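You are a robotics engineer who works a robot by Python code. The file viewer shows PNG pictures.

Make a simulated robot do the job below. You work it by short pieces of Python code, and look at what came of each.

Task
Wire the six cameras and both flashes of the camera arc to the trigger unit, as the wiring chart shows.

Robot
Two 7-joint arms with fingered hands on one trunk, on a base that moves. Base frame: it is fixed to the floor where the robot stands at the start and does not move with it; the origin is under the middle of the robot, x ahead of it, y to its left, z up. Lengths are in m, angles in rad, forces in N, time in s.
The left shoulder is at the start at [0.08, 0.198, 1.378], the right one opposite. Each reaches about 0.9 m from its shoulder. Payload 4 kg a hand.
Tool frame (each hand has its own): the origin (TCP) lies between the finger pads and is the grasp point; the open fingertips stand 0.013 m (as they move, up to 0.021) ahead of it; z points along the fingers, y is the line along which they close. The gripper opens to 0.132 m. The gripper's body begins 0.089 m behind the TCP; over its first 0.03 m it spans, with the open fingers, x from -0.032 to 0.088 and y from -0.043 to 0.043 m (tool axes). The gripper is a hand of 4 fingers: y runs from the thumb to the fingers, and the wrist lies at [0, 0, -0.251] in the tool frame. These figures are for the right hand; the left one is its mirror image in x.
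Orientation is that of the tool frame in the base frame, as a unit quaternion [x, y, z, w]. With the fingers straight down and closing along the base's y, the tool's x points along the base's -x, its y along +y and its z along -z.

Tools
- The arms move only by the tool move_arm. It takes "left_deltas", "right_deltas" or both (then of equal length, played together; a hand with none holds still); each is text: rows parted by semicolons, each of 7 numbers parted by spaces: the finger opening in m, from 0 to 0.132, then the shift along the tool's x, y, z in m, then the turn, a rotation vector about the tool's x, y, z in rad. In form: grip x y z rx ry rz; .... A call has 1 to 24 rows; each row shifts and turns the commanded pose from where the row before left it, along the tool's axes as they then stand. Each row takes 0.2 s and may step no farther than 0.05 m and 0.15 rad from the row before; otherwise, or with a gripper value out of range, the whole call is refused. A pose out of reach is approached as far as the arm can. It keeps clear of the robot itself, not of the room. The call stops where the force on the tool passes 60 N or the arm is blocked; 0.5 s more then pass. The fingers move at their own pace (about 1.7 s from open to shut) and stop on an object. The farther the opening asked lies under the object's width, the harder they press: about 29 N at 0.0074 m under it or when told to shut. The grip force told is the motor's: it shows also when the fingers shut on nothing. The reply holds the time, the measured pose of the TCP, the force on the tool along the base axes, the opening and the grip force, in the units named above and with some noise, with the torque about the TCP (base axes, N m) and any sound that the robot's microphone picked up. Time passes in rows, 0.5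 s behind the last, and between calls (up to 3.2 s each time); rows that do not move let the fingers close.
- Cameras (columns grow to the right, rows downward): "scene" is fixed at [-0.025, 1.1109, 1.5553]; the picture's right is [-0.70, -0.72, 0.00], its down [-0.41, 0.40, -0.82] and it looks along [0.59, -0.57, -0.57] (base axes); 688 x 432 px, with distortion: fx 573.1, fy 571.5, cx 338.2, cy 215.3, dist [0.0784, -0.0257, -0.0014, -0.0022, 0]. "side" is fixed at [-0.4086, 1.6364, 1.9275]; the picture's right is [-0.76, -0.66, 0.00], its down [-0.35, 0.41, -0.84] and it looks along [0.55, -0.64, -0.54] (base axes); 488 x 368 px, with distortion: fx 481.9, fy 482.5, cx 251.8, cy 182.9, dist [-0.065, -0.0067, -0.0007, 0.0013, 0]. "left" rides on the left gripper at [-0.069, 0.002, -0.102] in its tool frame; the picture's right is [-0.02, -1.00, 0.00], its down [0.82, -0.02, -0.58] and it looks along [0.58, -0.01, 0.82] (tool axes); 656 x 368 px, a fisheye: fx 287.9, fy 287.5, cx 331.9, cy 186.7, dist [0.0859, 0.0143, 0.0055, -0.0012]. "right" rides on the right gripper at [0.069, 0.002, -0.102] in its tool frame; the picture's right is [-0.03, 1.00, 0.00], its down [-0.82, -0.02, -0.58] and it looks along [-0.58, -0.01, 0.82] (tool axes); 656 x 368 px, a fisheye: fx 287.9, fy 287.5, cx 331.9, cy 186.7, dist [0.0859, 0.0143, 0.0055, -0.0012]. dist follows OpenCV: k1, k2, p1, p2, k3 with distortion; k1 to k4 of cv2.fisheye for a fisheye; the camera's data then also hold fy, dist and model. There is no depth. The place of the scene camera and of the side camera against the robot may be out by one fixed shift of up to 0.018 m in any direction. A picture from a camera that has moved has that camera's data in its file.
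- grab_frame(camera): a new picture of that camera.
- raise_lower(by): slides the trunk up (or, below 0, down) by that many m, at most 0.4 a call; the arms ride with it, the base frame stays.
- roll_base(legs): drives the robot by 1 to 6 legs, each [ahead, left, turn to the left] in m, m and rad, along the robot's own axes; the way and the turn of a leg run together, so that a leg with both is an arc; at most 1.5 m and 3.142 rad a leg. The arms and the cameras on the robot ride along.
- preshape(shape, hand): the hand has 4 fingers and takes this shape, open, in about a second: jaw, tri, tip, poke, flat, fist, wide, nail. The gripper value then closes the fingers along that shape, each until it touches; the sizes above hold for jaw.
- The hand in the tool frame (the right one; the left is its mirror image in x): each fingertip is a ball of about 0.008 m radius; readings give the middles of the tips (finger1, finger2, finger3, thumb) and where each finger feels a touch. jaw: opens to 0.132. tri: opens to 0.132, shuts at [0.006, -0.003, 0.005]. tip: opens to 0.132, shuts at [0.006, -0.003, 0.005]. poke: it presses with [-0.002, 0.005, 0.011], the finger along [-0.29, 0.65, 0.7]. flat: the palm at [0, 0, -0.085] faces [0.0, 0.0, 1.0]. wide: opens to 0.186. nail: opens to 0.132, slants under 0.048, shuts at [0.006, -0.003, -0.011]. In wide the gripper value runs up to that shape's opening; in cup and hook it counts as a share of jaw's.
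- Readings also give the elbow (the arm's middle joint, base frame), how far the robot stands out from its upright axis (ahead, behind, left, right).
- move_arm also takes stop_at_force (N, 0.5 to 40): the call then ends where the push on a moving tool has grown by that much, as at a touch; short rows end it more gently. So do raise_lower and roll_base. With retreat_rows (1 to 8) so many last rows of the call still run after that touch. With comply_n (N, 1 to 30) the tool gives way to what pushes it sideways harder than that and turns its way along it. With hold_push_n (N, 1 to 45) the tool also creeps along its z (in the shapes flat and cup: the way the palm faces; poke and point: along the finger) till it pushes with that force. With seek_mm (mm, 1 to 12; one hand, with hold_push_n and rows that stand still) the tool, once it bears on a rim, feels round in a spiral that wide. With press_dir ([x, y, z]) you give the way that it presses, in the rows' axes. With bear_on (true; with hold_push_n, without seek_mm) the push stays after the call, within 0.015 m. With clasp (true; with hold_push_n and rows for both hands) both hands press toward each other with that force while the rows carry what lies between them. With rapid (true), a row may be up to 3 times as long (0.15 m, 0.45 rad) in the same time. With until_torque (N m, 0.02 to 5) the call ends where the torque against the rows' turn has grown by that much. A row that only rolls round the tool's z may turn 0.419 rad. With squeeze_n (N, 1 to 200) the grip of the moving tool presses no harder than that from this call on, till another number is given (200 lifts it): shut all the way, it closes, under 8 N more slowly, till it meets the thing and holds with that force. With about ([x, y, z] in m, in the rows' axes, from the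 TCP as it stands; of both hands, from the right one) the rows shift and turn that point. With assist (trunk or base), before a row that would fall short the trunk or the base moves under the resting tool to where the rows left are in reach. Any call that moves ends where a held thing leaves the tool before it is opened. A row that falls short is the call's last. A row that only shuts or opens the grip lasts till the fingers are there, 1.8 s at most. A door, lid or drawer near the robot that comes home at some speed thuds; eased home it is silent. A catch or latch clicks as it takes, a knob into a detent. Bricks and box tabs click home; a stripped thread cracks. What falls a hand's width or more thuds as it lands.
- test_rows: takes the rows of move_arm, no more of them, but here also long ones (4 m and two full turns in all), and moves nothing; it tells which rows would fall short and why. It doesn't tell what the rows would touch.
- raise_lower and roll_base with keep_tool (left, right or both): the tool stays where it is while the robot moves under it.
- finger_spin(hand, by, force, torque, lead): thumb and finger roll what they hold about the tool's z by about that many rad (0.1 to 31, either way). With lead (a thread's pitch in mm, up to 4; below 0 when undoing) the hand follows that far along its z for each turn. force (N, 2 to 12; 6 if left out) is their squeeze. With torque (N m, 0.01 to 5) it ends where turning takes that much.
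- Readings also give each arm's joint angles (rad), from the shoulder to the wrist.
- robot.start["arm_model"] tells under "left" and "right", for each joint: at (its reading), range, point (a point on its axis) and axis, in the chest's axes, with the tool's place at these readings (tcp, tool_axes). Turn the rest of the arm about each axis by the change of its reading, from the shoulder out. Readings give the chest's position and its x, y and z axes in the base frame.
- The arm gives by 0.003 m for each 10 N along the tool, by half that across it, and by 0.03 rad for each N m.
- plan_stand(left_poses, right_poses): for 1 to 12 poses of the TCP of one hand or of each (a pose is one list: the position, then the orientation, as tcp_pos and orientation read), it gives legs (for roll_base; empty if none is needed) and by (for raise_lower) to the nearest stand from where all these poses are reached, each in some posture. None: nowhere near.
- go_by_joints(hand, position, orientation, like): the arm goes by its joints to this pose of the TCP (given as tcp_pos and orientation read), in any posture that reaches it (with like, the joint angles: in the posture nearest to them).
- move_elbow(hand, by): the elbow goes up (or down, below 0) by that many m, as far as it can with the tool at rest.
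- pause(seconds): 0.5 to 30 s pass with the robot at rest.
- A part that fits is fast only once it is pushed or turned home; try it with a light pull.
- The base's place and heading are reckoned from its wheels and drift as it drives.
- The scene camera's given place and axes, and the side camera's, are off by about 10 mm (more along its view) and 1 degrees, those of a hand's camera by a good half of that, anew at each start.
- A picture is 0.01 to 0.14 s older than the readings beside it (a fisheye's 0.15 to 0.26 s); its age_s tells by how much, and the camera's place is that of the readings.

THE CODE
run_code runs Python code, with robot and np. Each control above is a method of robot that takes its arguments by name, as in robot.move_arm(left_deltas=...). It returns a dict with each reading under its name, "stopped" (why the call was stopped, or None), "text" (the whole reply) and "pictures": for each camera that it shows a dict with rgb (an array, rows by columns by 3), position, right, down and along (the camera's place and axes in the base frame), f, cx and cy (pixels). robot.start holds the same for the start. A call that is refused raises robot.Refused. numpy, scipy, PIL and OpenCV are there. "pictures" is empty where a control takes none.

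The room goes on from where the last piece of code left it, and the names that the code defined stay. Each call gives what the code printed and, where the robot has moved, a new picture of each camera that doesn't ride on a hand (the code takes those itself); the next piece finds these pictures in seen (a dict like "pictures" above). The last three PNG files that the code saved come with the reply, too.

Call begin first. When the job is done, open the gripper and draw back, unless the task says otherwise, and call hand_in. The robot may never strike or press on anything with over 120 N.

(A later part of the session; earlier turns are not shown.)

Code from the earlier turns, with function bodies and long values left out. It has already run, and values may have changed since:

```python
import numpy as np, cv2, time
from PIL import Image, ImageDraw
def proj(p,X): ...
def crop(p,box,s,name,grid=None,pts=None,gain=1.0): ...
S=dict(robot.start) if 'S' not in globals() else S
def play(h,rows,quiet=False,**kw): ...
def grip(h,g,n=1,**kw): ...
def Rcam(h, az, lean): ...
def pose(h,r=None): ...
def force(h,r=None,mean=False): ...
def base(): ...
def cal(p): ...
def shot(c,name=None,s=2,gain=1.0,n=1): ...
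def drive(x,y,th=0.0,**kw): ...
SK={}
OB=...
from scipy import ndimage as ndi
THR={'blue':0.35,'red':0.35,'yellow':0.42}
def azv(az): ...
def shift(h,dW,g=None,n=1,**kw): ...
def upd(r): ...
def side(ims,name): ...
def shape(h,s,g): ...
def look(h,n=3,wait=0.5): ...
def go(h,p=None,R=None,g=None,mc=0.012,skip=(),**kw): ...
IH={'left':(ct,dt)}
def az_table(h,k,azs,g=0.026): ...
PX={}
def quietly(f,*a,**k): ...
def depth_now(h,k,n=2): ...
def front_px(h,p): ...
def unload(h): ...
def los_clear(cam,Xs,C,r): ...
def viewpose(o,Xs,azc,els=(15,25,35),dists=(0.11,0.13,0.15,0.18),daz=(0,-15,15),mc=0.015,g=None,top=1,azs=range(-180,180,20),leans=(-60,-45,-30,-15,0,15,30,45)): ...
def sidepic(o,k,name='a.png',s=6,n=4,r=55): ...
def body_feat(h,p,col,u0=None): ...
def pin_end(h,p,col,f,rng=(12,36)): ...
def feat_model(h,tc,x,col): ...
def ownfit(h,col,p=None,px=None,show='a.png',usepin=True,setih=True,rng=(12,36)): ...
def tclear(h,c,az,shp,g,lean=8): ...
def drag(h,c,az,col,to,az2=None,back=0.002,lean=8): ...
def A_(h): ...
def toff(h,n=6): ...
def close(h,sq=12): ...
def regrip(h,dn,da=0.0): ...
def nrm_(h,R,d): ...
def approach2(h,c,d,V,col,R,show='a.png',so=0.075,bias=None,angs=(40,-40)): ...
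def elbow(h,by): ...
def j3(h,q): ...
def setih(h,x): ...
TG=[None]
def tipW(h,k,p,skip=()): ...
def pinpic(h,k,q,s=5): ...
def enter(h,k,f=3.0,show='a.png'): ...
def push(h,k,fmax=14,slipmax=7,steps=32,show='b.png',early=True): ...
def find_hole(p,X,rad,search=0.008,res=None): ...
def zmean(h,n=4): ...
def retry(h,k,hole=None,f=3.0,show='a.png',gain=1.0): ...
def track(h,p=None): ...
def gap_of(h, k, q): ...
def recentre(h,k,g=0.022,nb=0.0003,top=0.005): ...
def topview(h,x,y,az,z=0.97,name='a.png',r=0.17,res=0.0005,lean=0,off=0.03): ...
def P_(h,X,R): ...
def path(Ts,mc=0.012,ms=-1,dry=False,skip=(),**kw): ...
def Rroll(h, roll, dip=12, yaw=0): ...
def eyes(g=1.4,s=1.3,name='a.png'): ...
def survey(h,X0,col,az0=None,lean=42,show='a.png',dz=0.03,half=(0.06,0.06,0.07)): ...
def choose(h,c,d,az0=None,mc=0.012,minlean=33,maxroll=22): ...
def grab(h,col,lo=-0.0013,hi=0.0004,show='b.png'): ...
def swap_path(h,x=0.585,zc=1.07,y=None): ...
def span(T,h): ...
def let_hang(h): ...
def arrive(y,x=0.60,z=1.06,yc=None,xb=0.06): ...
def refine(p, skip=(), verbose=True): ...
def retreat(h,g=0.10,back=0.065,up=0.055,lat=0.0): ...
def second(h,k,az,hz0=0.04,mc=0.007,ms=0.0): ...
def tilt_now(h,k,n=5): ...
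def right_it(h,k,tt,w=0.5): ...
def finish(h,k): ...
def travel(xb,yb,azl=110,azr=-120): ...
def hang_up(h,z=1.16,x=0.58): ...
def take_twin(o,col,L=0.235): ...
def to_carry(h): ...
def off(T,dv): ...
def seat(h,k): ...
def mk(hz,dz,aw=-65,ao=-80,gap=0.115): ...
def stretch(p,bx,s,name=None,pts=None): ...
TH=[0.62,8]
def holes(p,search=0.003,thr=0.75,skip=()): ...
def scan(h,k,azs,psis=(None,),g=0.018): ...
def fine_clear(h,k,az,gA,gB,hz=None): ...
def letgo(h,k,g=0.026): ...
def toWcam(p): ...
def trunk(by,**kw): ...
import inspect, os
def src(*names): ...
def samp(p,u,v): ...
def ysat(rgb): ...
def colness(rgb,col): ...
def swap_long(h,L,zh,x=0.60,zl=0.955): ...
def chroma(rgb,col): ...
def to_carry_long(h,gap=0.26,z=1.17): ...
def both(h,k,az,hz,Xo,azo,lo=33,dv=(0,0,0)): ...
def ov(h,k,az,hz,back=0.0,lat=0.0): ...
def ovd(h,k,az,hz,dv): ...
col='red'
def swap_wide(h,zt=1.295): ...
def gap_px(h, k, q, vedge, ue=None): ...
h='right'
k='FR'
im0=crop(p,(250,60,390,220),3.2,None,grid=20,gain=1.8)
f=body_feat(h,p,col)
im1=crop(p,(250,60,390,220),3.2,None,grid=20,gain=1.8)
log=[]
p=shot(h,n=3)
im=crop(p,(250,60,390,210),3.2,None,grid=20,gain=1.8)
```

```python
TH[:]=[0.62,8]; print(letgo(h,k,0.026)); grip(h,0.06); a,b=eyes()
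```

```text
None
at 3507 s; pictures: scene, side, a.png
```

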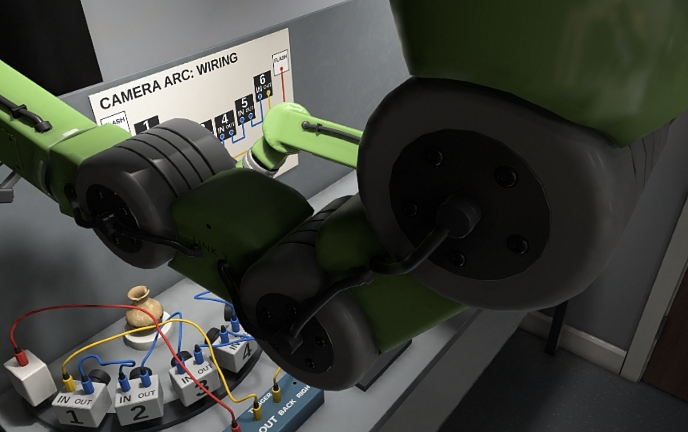

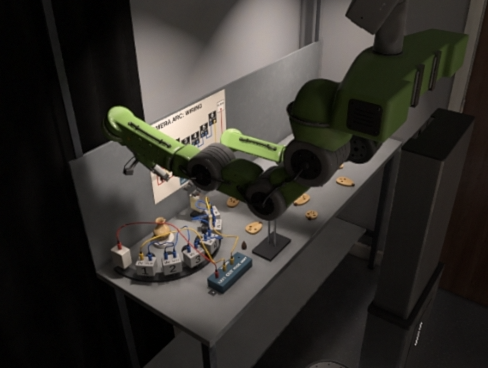

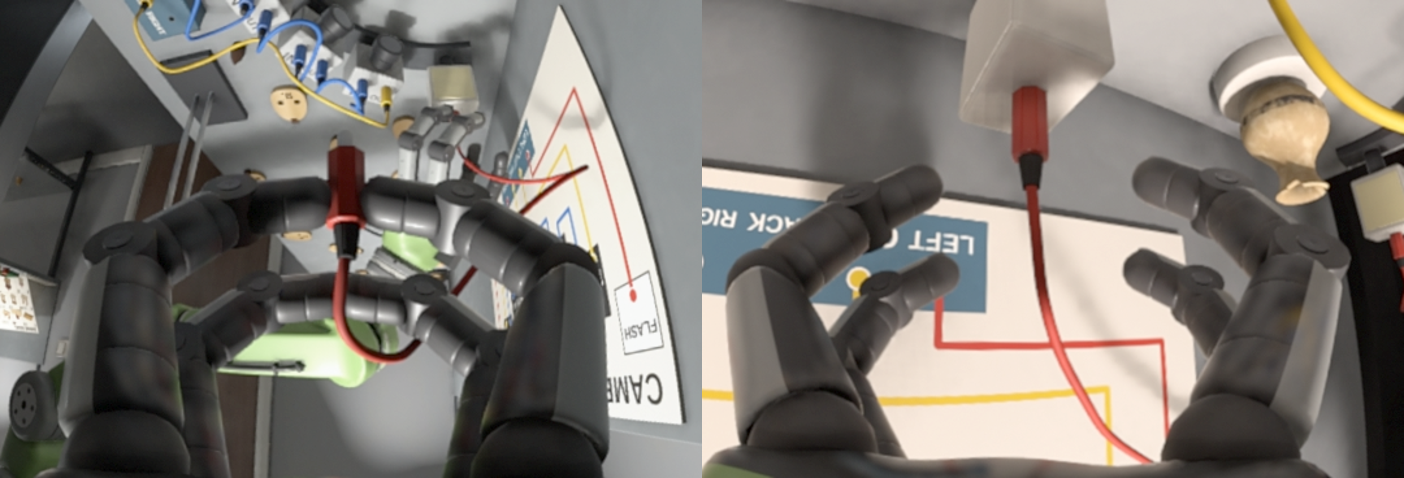

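```python
st=retreat(h,g=0.06,back=0.035,up=0.018); a=look(h,n=2)
if not st: st=retreat(h,g=0.06,back=0.04,up=0.06)
b=look(h,n=2); side([crop(q,(60,0,600,368),1.3,None,gain=1.4) for q in (a,b)],'a.png')
```

```text
retreat None [ 0.1 -0.2  1.3] other ff 12.7
retreat None [0.2 0.3 1.4] other ff 11.5
at 3517 s; pictures: scene, side, a.png
```

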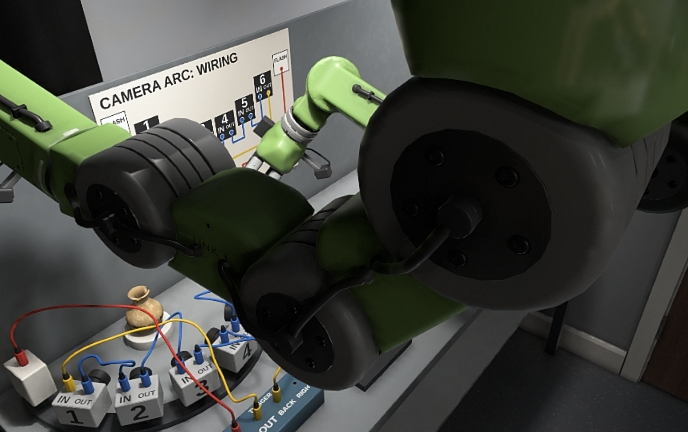

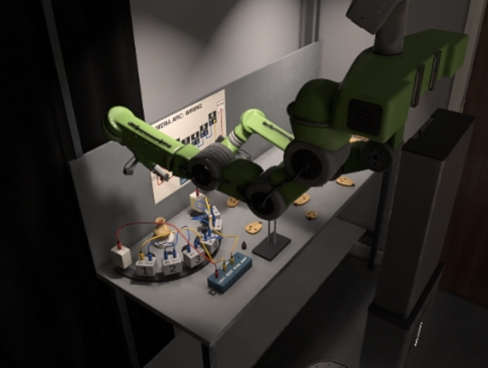

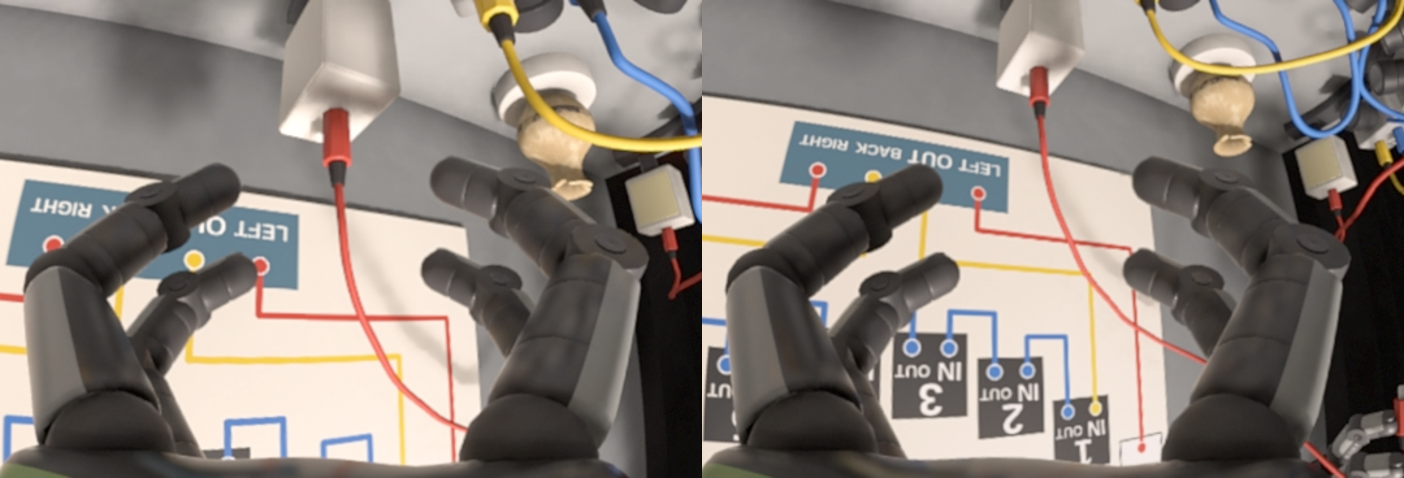

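```python
path([{'right':P_('right',[0.66,0.47,1.12],Rcam('right',-140,30))},{'right':P_('right',[0.60,0.50,1.05],Rcam('right',-70,22))}],ms=0.0)
h='left'; o='right'; k='TR'; TG[0]=None
path([{h:P_(h,[0.64,0.76,1.16],Rcam(h,95,30))},{h:P_(h,[0.53,0.72,1.10],Rcam(h,120,15))}],ms=0.0)
a,b=eyes(); x,im=ownfit(h,col,p=a,show=None)
def carve(views,col,lo,hi,step=0.002):
    g=[np.arange(a_,b_,step) for a_,b_ in zip(lo,hi)]; P=np.stack(np.meshgrid(*g,indexing='ij'),-1).reshape(-1,3); ok=np.ones(len(P),bool)
    for p in views:
        q=cal(p); m=cv2.dilate((colness(p['rgb'],col)>THR[col]*0.7).astype(np.uint8),np.ones((2,2),np.uint8)); uv=proj(q,P); ok&=ndi.map_coordinates(m,[uv[:,1],uv[:,0]],order=0,cval=0)>0
    return P[ok]
Q=carve([a,b],'yellow',(0.46,0.60,0.885),(0.66,0.76,1.0)); print(len(Q))
from scipy.cluster.vq import kmeans2
if len(Q)>20: C=kmeans2(Q,12,minit='++',seed=1)[0]; print(C[np.argsort(C[:,0])].round(3))
```

```text
path ok ff 12.1 0.0 True False
path ok ff 12.3 0.1 True False
(body only psi 31.5) left own: psi 33.3 side -0.2 s 5.4 n 0.0 y -0.1 | vf 111.9 vb 168.6 w 23.0 25.8 end [325.2  99.4] sc 0.61 res [-1.2  0.2  0.4 -0.  -0.  -0.2]
   REJECTED
1935
[[0.511 0.707 0.912]
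 [0.516 0.694 0.928]
 [0.534 0.676 0.916]
 [0.537 0.687 0.944]
 [0.554 0.626 0.965]
 [0.569 0.673 0.901]
 [0.6   0.679 0.901]
 [0.623 0.683 0.916]
 [0.629 0.601 0.987]
 [0.638 0.678 0.939]
 [0.648 0.669 0.954]
 [0.649 0.759 0.892]]
at 3527 s; pictures: scene, side, a.png
```

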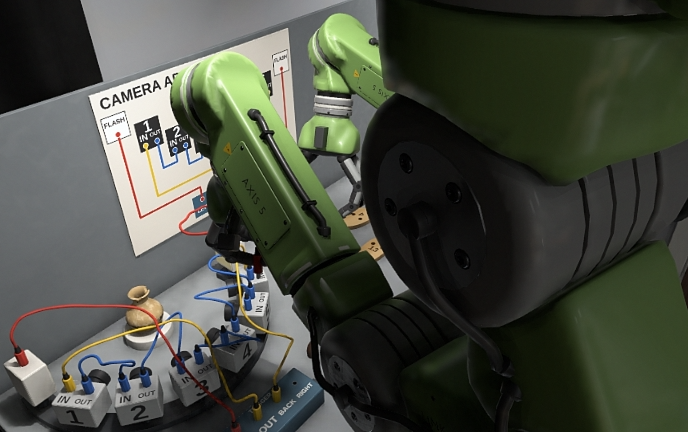

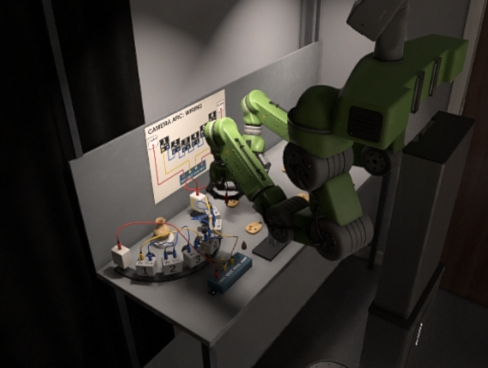

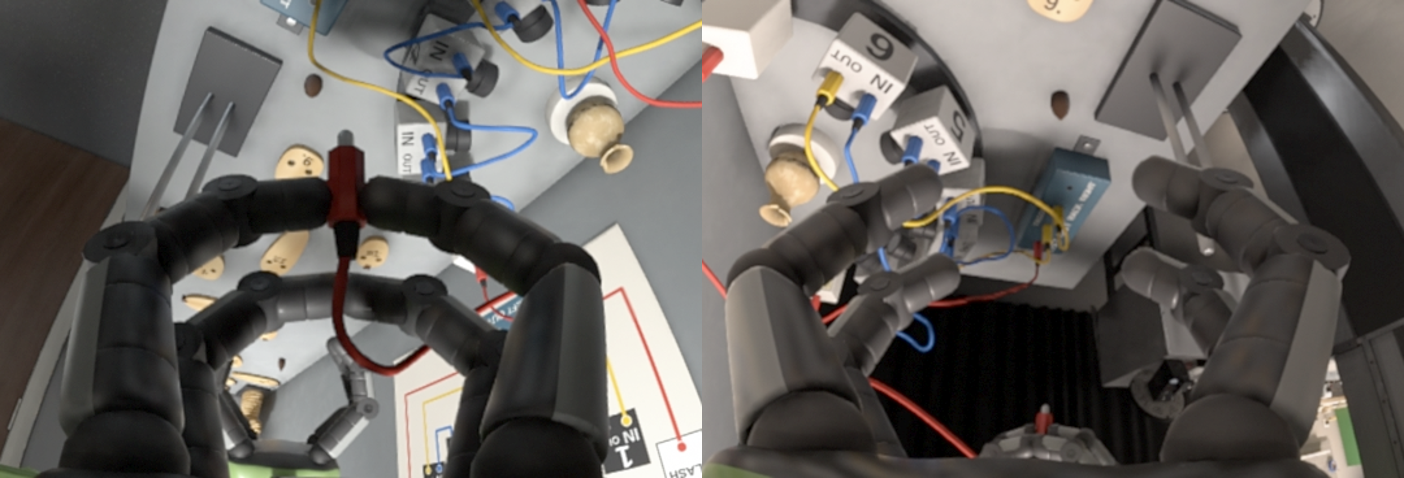

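```python
az=125; TG[0]=k; setih(h,[33.3,-0.2,5.4,0.0,-0.5]); az_table(h,k,(115,125,135))
u=azv(35)
path([{'right':P_('right',[0.64,0.46,1.08],Rcam('right',-70,22))}],ms=0.0)
Ts=[ovd(h,k,az,0.14,-u*0.06),ovd(h,k,az,0.026,-u*0.075)]
path(Ts+[ovd(h,k,az,0.024,(0,0))],dry=True)
```

```text
az 115 clear 0.0196 pTB | top 0.0087 trig | sight 0.009 | ik 0.0001 q5-7 [ 0.93 -1.51 -2.16]
az 125 clear 0.0161 pTB | top 0.0087 trig | sight 0.015 | ik 0.0002 q5-7 [ 0.81 -1.39 -2.  ]
az 135 clear 0.0111 pTB | top 0.0087 trig | sight 0.020 | ik 0.0000 q5-7 [ 0.67 -1.28 -1.8 ]
path ok ff 12.1 0.2 True False
0 [0.0549, 'rod2', 0.0, 0.0455] {'left': array([-0.4 , -0.85,  1.09,  1.68,  0.83, -1.71, -1.58])}
1 [0.0425, 'rod2', 0.0, 0.0441] {'left': array([-0.45, -0.76,  0.83,  1.55,  0.68, -1.32, -1.77])}
2 [0.0208, 'rTB', 0.0, 0.0543] {'left': array([-0.22, -0.6 ,  0.83,  1.42,  0.82, -1.44, -1.96])}
at 3529 s; pictures: scene, side
```

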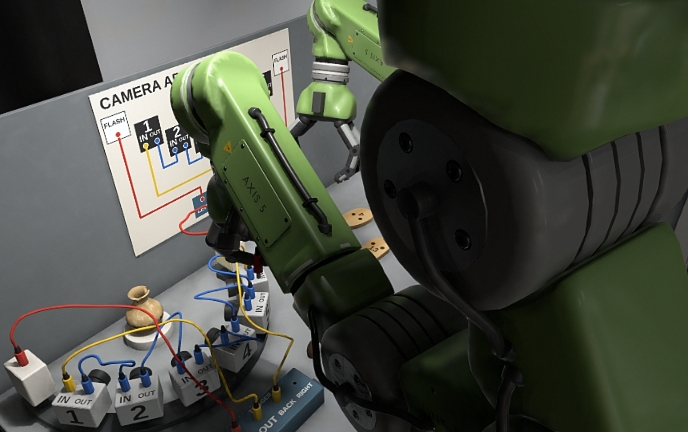

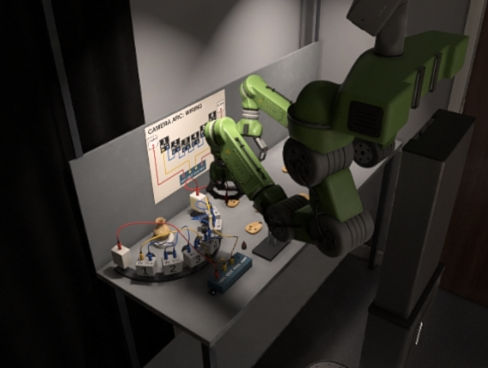

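```python
drive(0.03,base()[1],base()[2],keep_tool='left'); print(A_('left'),A_('right'))
path(Ts,ms=0.0,mc=0.01); a,b=eyes(); x,im=ownfit(h,col,p=a,show=None); print(S['left_finger_force'])
```

```text
base [0.0303 0.6621 0.0024] None
[0.5293 0.7209 1.0998] [0.5867 0.4606 1.0816]
path ok ff 12.4 0.0 True False
(body only psi 33.6) left own: psi 34.1 side 2.3 s 5.2 n 0.1 y -1.1 | vf 111.5 vb 169.5 w 27.2 28.0 end [324.7  99.3] sc 0.26 res [-0.3  0.1  0.1  0.4 -0.5  0. ]
12.2
at 3535 s; pictures: scene, side, a.png
```

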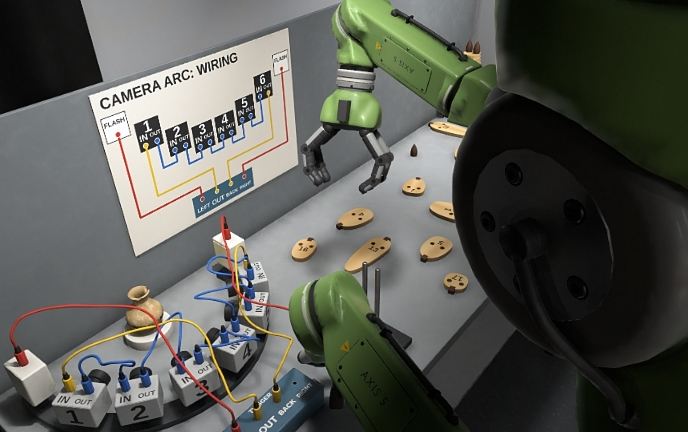

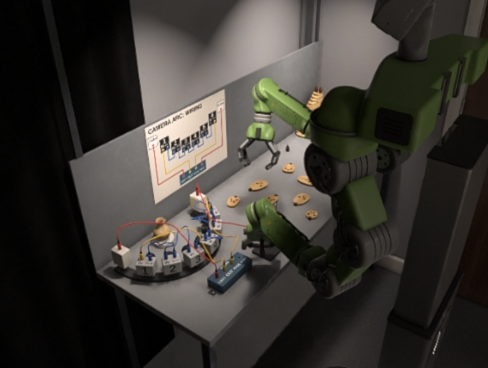

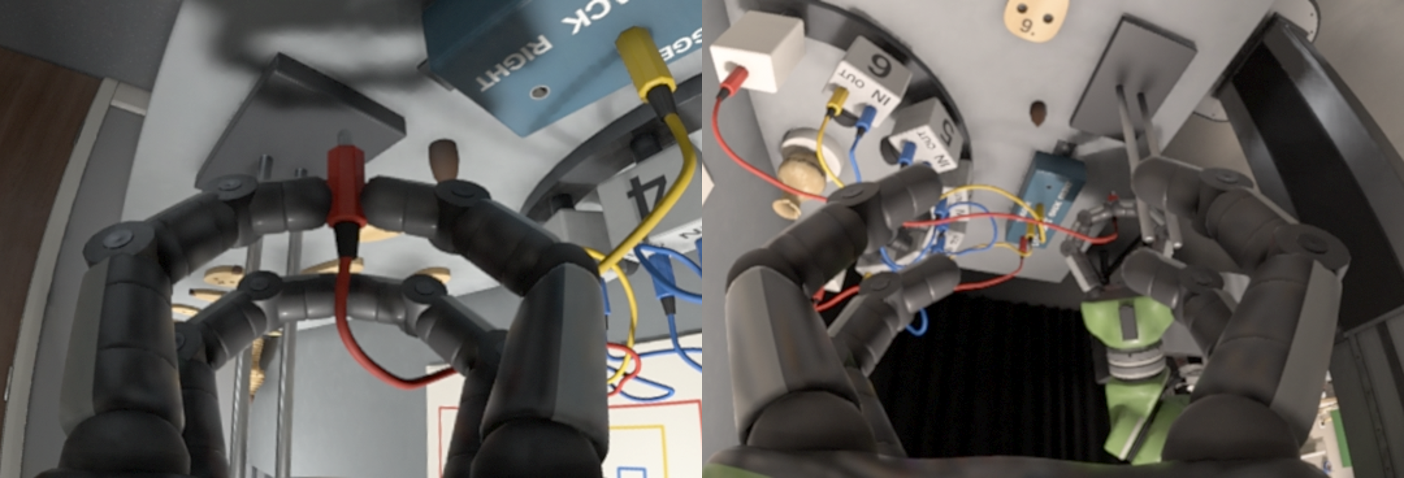

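```python
q,H=refine(a); path([ovd(h,k,az,0.022,(0,0))],ms=0.0,mc=0.008,ds=0.006,stop_at_force=3); a,b=eyes(); q,H=refine(a); print(force(h),tipW(h,k,a)[0])
```

```text
left sees ['TR'] err [0.02] nudge [ 0.7  0.3  0.7  0.1 -1.5  0.6]
path ok ff 11.9 0.1 True False
left sees ['TR'] err [0.01] nudge [0.4 0.4 0.1 0.5 0.1 0.2]
[-0.6232 -0.2482 -0.6   ] [0.0013 0.003  0.0227]
at 3539 s; pictures: scene, side, a.png
```

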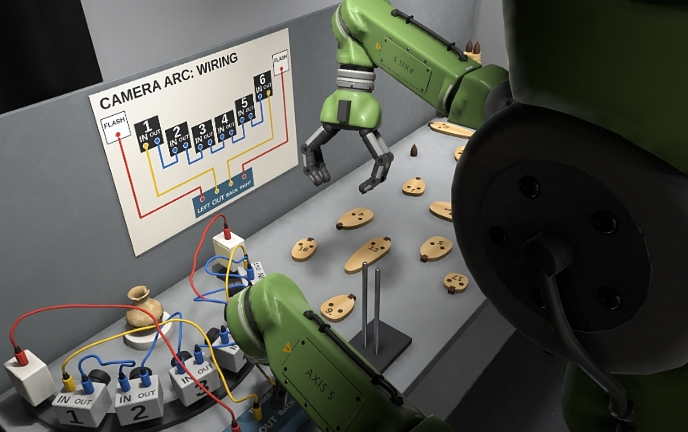

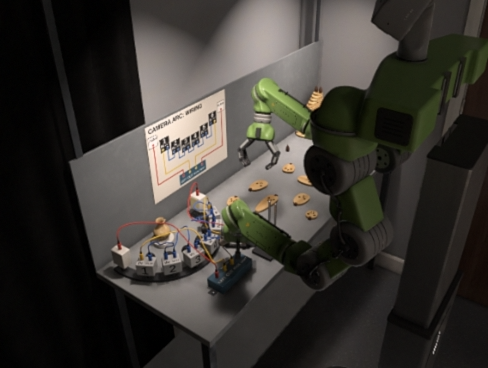

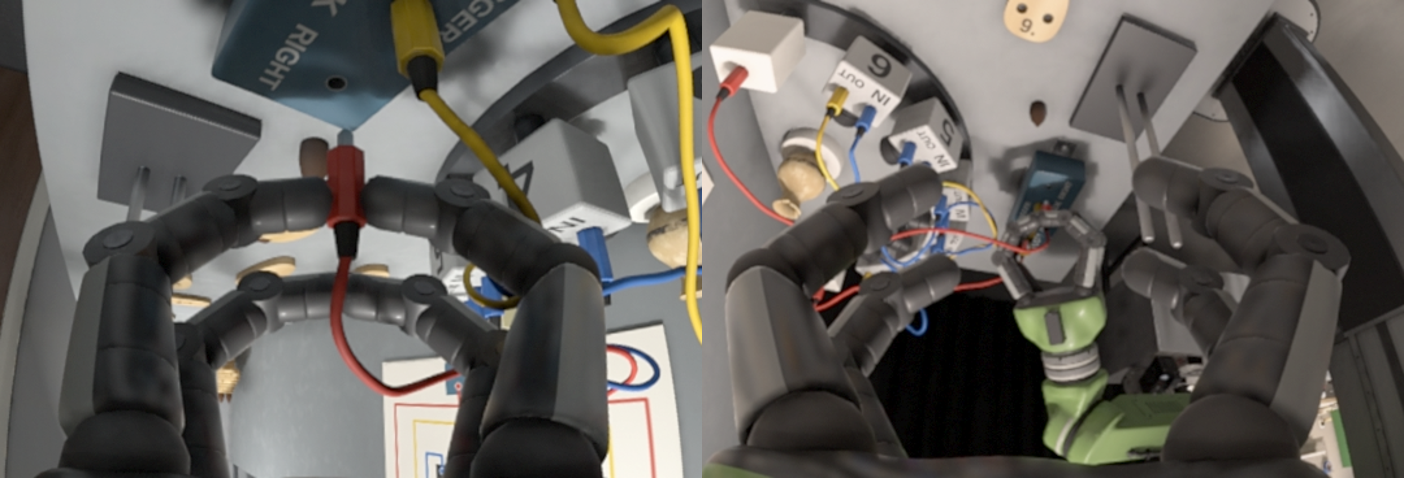

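```python
x,im0=ownfit(h,col,p=a,show=None)
path([ovd(h,k,az,0.011,(0,0))],ms=0.0,mc=0.006,ds=0.005,stop_at_force=3)
p=look(h,n=6); x,im=ownfit(h,col,p=p,show=None,setih=False); q,H=refine(p)
side([im0,im,stretch(p,(285,50,375,135),6,pts=np.vstack([proj(q,SK[k][None]),PX[h]]))],'a.png')
```

```text
(body only psi 34.3) left own: psi 34.5 side 2.2 s 5.1 n 0.2 y -1.0 | vf 111.5 vb 169.8 w 27.1 27.5 end [324.9  99.2] sc 0.61 res [-0.1  0.   0.  -0.4  0.6 -0.4]
path ok ff 12.0 0.1 True False
(body only psi 34.5) left own: psi 34.5 side 2.0 s 5.1 n 0.2 y -1.1 | vf 111.4 vb 169.8 w 25.9 27.4 end [325.   99.1] sc 0.62 res [-0.   0.   0.   0.1 -0.1 -0.1]
left sees ['TR'] err [0.02] nudge [ 1.4  1.1  0.1  0.6 -0.6  1. ]
at 3540 s; pictures: scene, side, a.png
```

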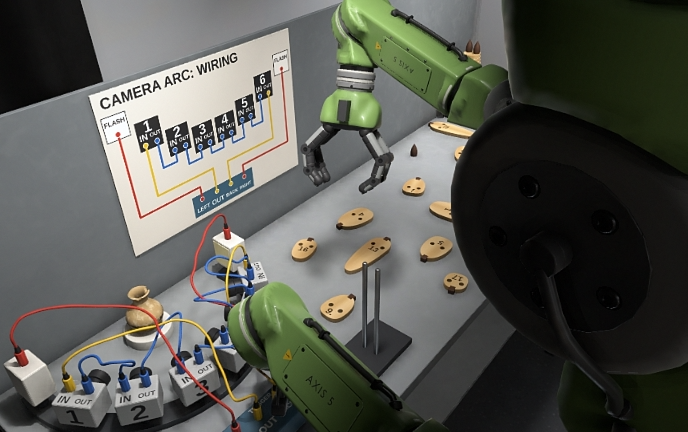

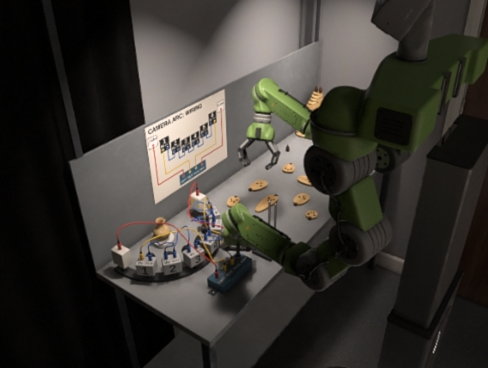

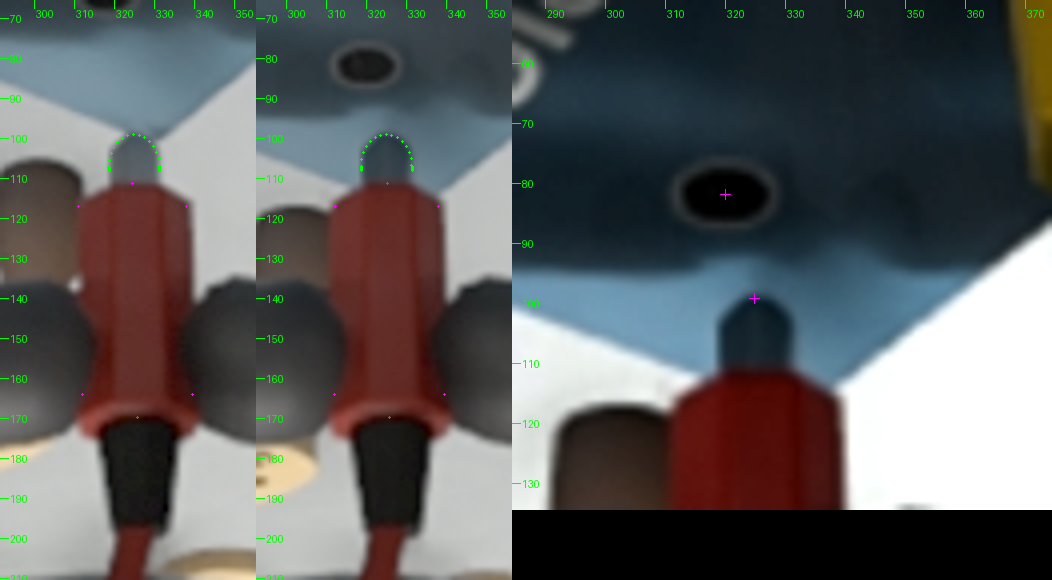

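```python
_upd0=upd
HEARD=[]
def upd(r,*a,**kw):
    for l in r['text'].split('\n'):
        if 'heard' in l: HEARD.append((r.get('time'),l))
    return _upd0(r,*a,**kw)
TH[:]=[0.55,6]; e=enter(h,k)
p=look(h,n=5); side([Image.open('a.png'),stretch(p,(295,82,355,127),9)],'a.png'); print(toff(h,2))
```

```text
tip [ 1.26  1.7  10.38] True 1
tip [-0.04  0.98  4.13] True 1
tip [ 0.53 -0.43  3.98] True 1
tip [-0.2  -0.21  3.8 ] True 1
down: stopped in row 11 (l F [-0.4  0.4 -0.4] ff 12.1 True
now tip [-0.32 -0.88 -0.1 ] pinch [-1.1 -1.6 26.5]
(np.float64(0.0004142569854314062), np.float64(0.0018750000000000017), np.float64(0.0020000000000000018))
at 3550 s; pictures: scene, side, a.png
```

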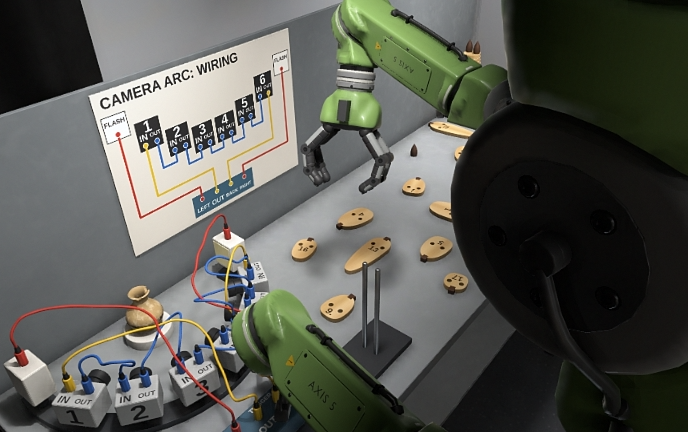

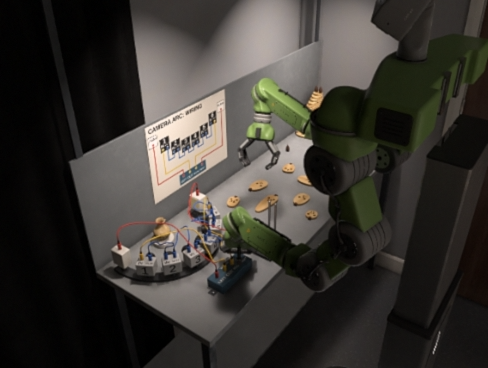

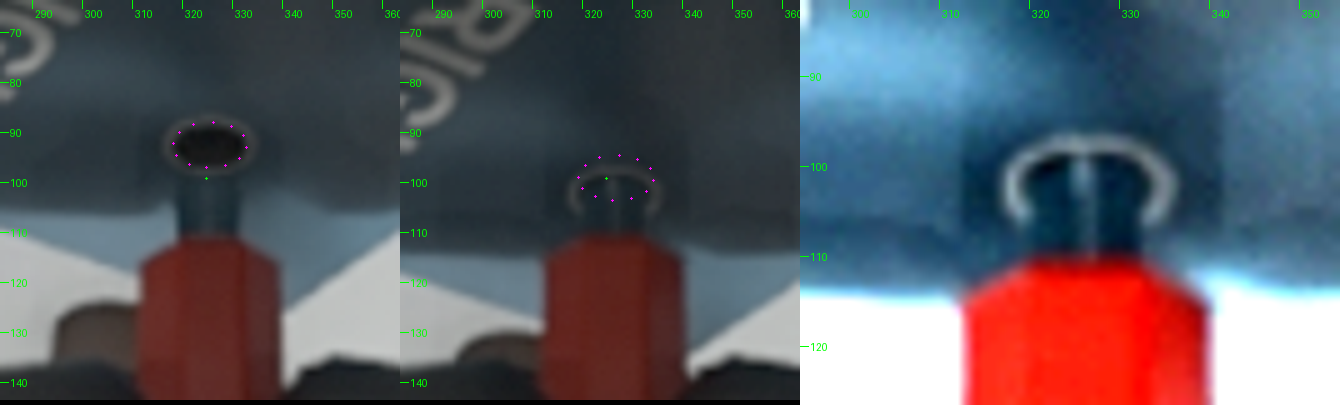

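```python
grip(h,0.0,n=3,squeeze_n=15); snap,why,F=push(h,k,fmax=7,slipmax=3,steps=14,early=False)
p=look(h,n=5); print(toff(h,2)); side([Image.open('b.png'),stretch(p,(295,82,355,127),10)],'b.png')
```

```text
push 2.8/0.0/-0.1 3.5/0.2/-0.4 4.8/0.3/-0.3 4.8/0.4/-0.7 6.6/0.6/-0.2 6.9/1.1/-1.8 7.5/1.3/-1.8 | force snap False F [-0.4 -0.7  7.4] ff 15.2 [[-0.0208, 0.0049, -0.007], None, None, [-0.0203, -0.007, -0.0081]]
(np.float64(0.0002687429663579988), np.float64(0.002625000000000006), np.float64(0.0033500000000000005))
at 3558 s; pictures: scene, side, b.png
```

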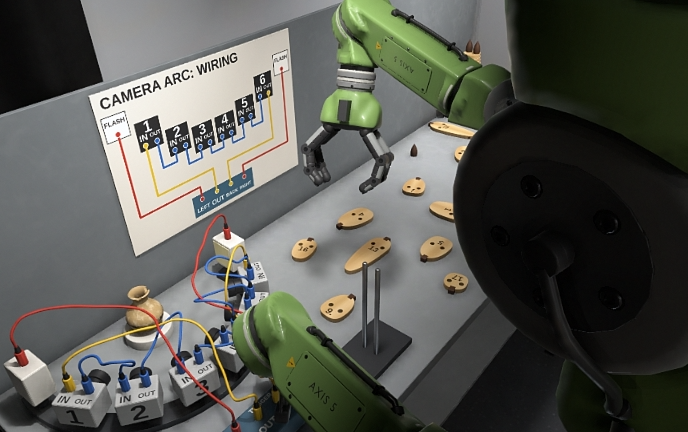

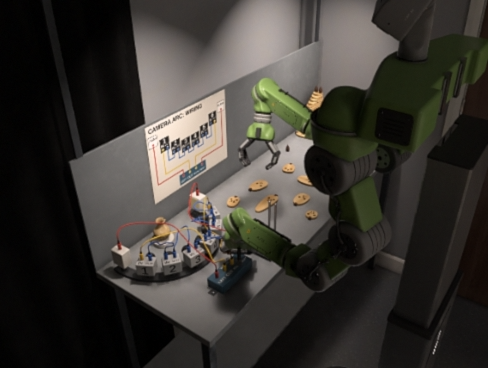

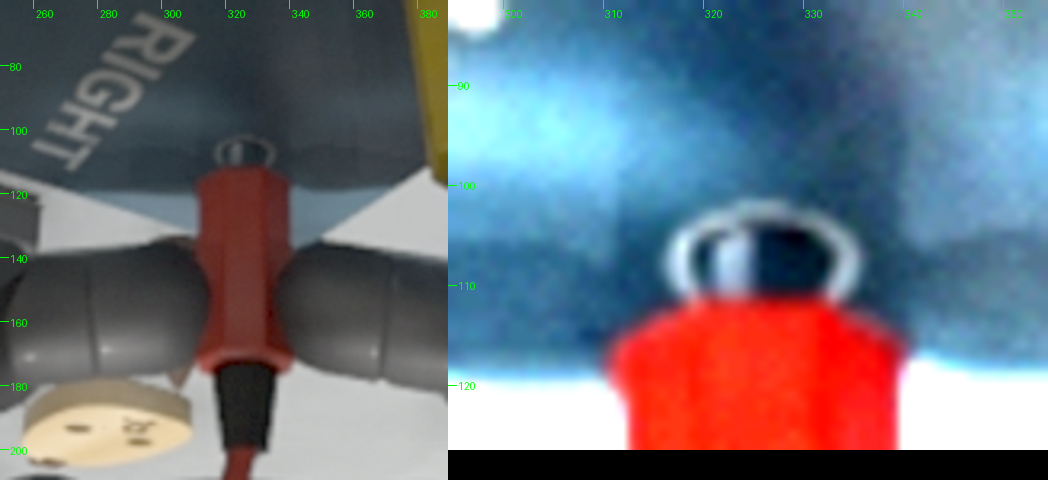

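```python
x,im,tt=tilt_now(h,k)
if np.degrees(np.arccos(-tt[2][2]))>2: right_it(h,k,(tt[0],tt[1],tt[2],np.array([0,0,-1.])),w=0.5)
snap,why,F=push(h,k,fmax=17,slipmax=5,steps=24,early=False)
if snap: push(h,k,fmax=14.5,slipmax=3,steps=3,early=False)
p=look(h,n=5); print(toff(h,2),HEARD); side([Image.open('b.png'),stretch(p,(295,88,355,133),10)],'b.png')
```

```text
(body only psi 37.3) left own: psi 37.3 side 1.1 s 4.4 n 0.5 y -0.9 | vf 112.0 vb 172.2 w 28.4 29.0 end [325.8 101.1] sc 0.40 res [-0.   0.  -0.  -0.   0.  -0.1]
touch n 0.3 | pin toward camera / lateral, deg: by body 2.8 -1.1, by place -1.1 0.6 F [-0.8 -1.1  6.8] []
swing 1.5 (np.float64(0.01343542224834029), 'pTB', np.float64(0.00010929757433263343))
['heard: snap']
push 8.8/0.2/-4.9 9.2/1.3/-7.3 10.6/1.3/-7.7 8.6/1.7/-9.9 8.1/1.8/-9.6* 9.0/2.0/-10.8 11.7/2.1/-11.0 13.1/2.5/-11.0 | force snap True F [-2.4  0.2 13.1] ff 14.5 [[-0.0211, 0.0051, -0.0071], None, None, [-0.0217, -0.0067, -0.0085]]
push 13.6/-0.0/-9.5 13.9/1.4/-10.7 15.2/1.3/-10.8 | force snap False F [-0.8  0.5 15.2] ff 15.2 [[-0.0215, 0.0047, -0.0067], None, None, [-0.0215, -0.0064, -0.0081]]
(np.float64(0.000219251265726948), np.float64(0.002825000000000001), np.float64(0.0035250000000000004)) [(None, 'heard: snap')]
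at 3573 s; pictures: scene, side, b.png
```

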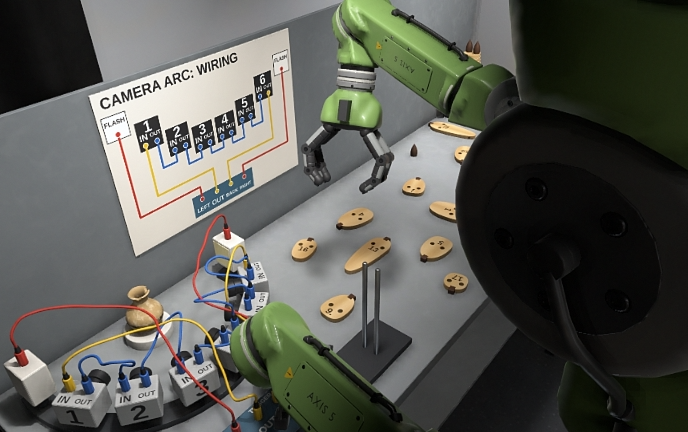

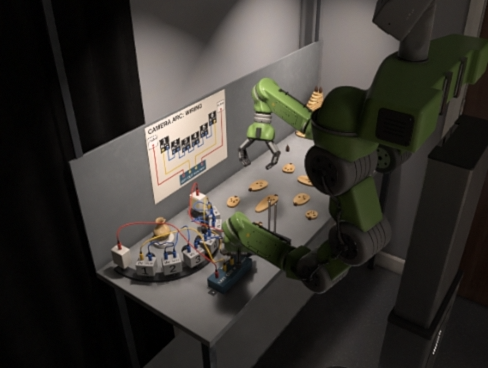

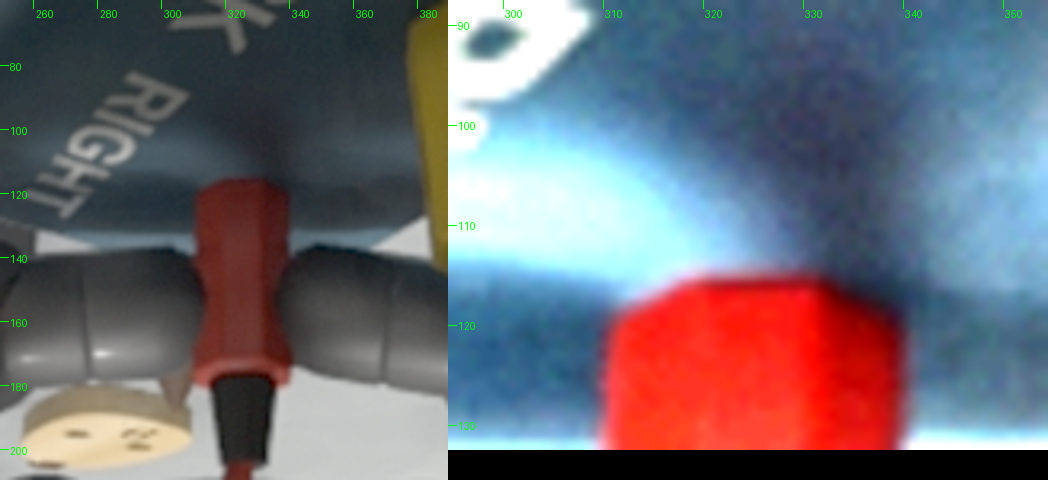

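```python
TH[:]=[0.62,8]; print(letgo(h,k,0.026)); grip(h,0.045); os.remove('b.png'); a,b=eyes()
```

```text
None
at 3584 s; pictures: scene, side, a.png
```

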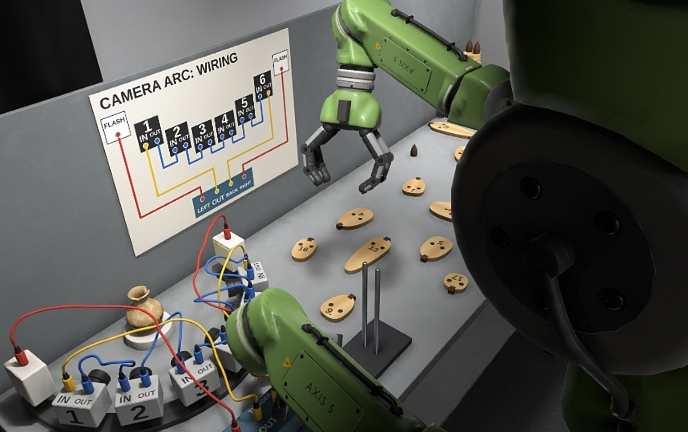

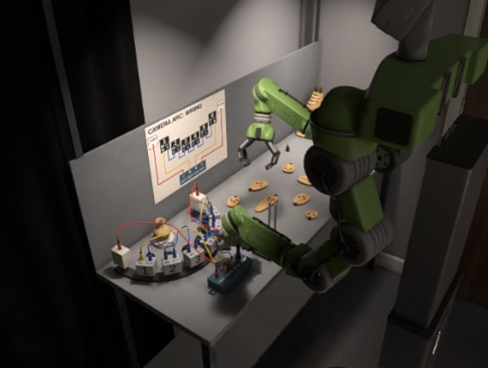

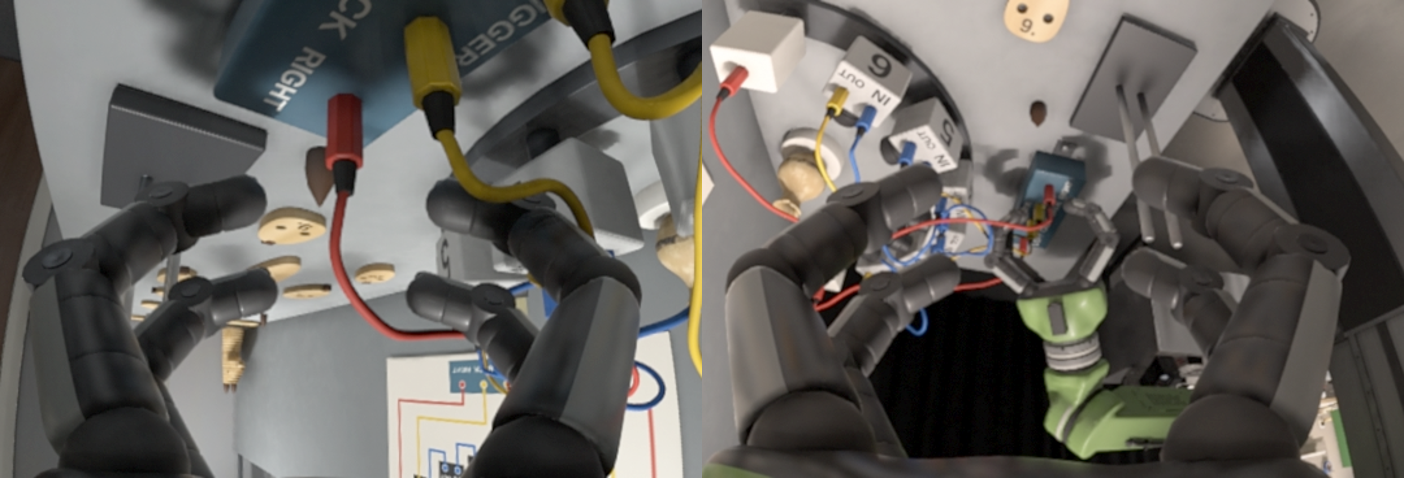

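```python
st=retreat(h,g=0.045,back=0.018,up=0.018); a=look(h,n=2)
st=st or retreat(h,g=0.075,back=0.018,up=0.035); b=look(h,n=2); side([crop(q,(60,0,600,368),1.3,None,gain=1.5) for q in (a,b)],'a.png')
```

```text
retreat None [-0.2  0.   0.3] other ff 0.1
retreat None [-0.9  0.1 -0.1] other ff 0.1
at 3594 s; pictures: scene, side, a.png
```

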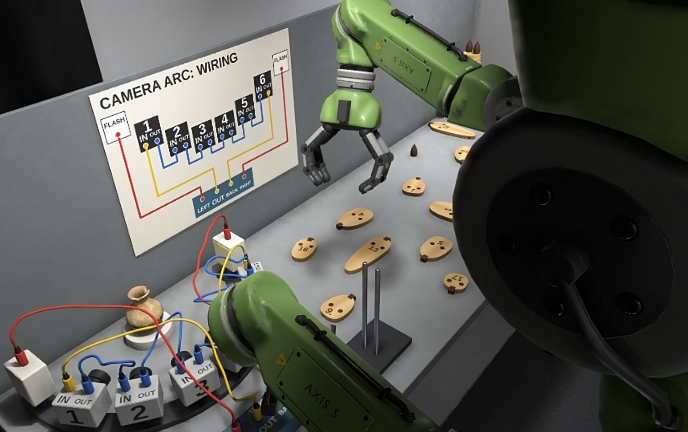

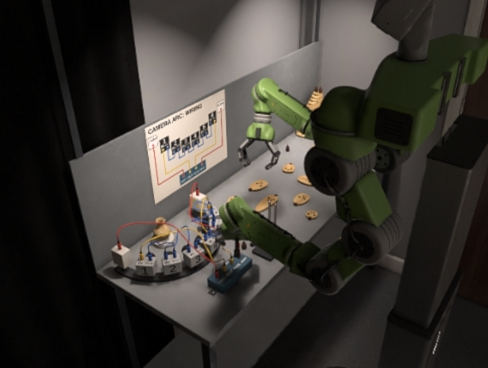

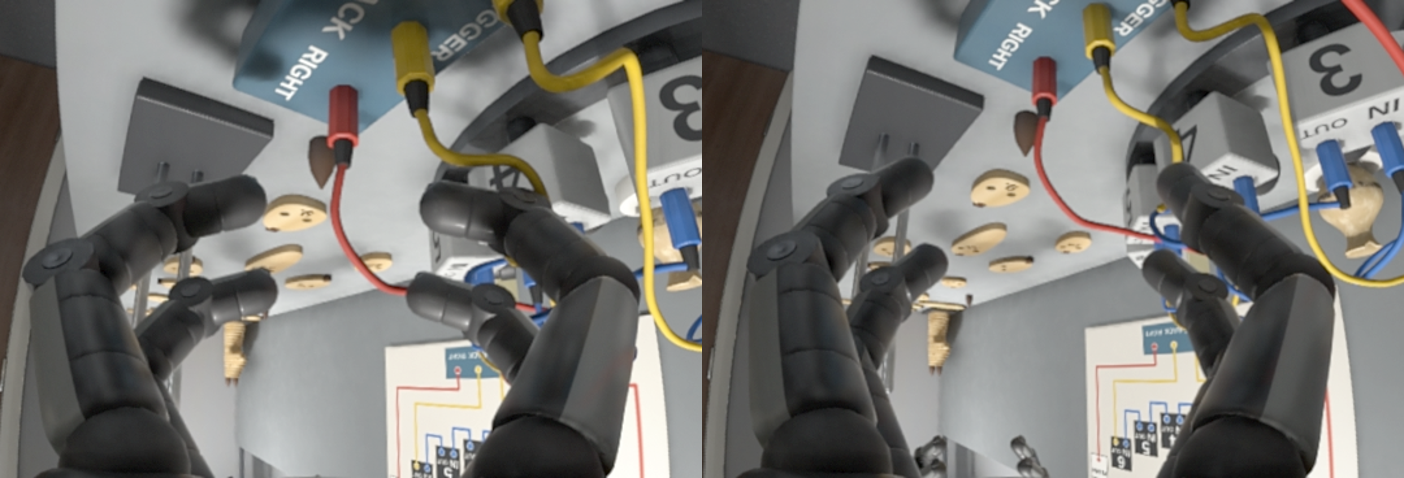

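```python
r=shift(h,[-0.01,0,0.10],n=12,stop_at_force=2.5); print(r['stopped'])
OB['leads']=('box',np.array([0.68,0.76,0.93]),np.array([0.19,0.21,0.10]),0)
for hh in ('left','right'): shape(hh,'jaw',0.13)
print(A_('left'),A_('right'))
go('left',*P_('left',[0.50,0.80,1.13],Rcam('left',150,10)),quiet=True,skip=('leads',))
drive(0.02,0.76)
VW=[]
def vw(hh,X,az,ln):
    go(hh,*P_(hh,X,Rcam(hh,az,ln)),quiet=True,mc=0.008); p=look(hh,n=6,wait=0.8); VW.append(p); return p
go('right',*P_('right',[0.56,0.50,1.14],Rcam('right',-130,10)),quiet=True)
a=vw('left',[0.60,0.90,1.085],165,0); b=vw('right',[0.60,0.62,1.085],-165,0)
side([crop(q,(60,0,600,368),1.4,None,gain=1.3) for q in (a,b)],'a.png')
```

```text
None
[0.4761 0.7278 1.0456] [0.5887 0.4608 1.0807]
base [0.0214 0.7596 0.0004] None
right err [ 0.0008 -0.0053 -0.0013] ang 0.005 F [-0.1, -0.5, -0.6] w 0.1302
at 3613 s; pictures: scene, side, a.png
```

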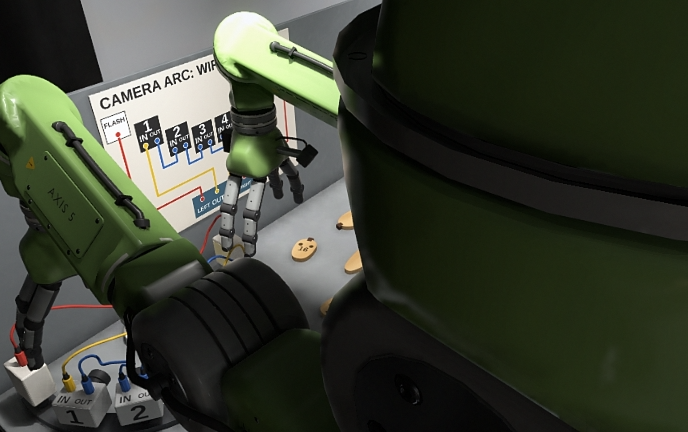

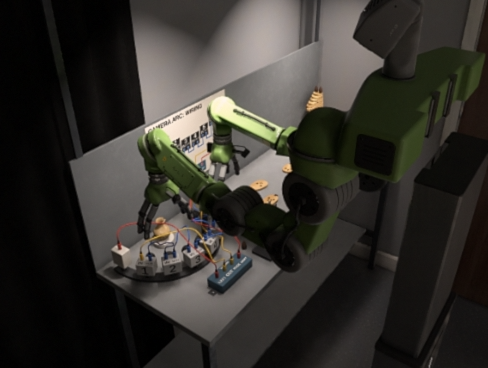

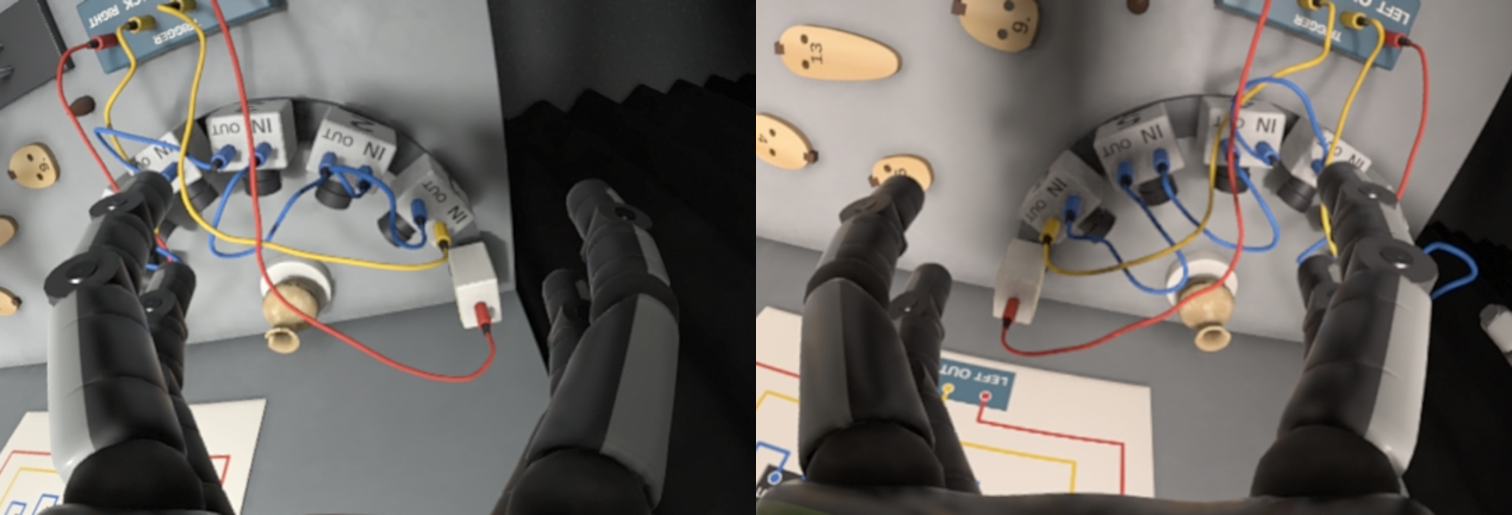

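```python
go('left',*P_('left',[0.53,1.00,1.07],Rcam('left',145,20)),quiet=True); go('right',*P_('right',[0.62,0.48,1.08],Rcam('right',-115,20)),quiet=True)
LB=OB.pop('leads')
a=vw('left',[0.56,0.97,0.935],142,38); b=vw('right',[0.615,0.525,0.935],-118,38)
def tiles(p,ks,s=4,r=26):
    q=cal(p); out=[]
    for k_ in ks:
        u=proj(q,SK[k_]+[0,0,0.012]); bx=(int(u[0])-r,int(u[1])-r-4,int(u[0])+r,int(u[1])+r+4); im=crop(p,bx,s,None,gain=1.5).rotate(180); ImageDraw.Draw(im).text((3,3),k_,fill=(0,255,0)); out.append(im)
    return out
side([crop(q,(120,20,540,260),1.85,None,gain=1.4).rotate(180) for q in (a,b)],'a.png')
side(tiles(a,['FL','1I','1O','2I','2O','3I','3O']),'b.png'); side(tiles(b,['4I','4O','5I','5O','6I','6O','FR']),'c.png')
```

```text
at 3622 s; pictures: scene, side, a.png, b.png, c.png
```

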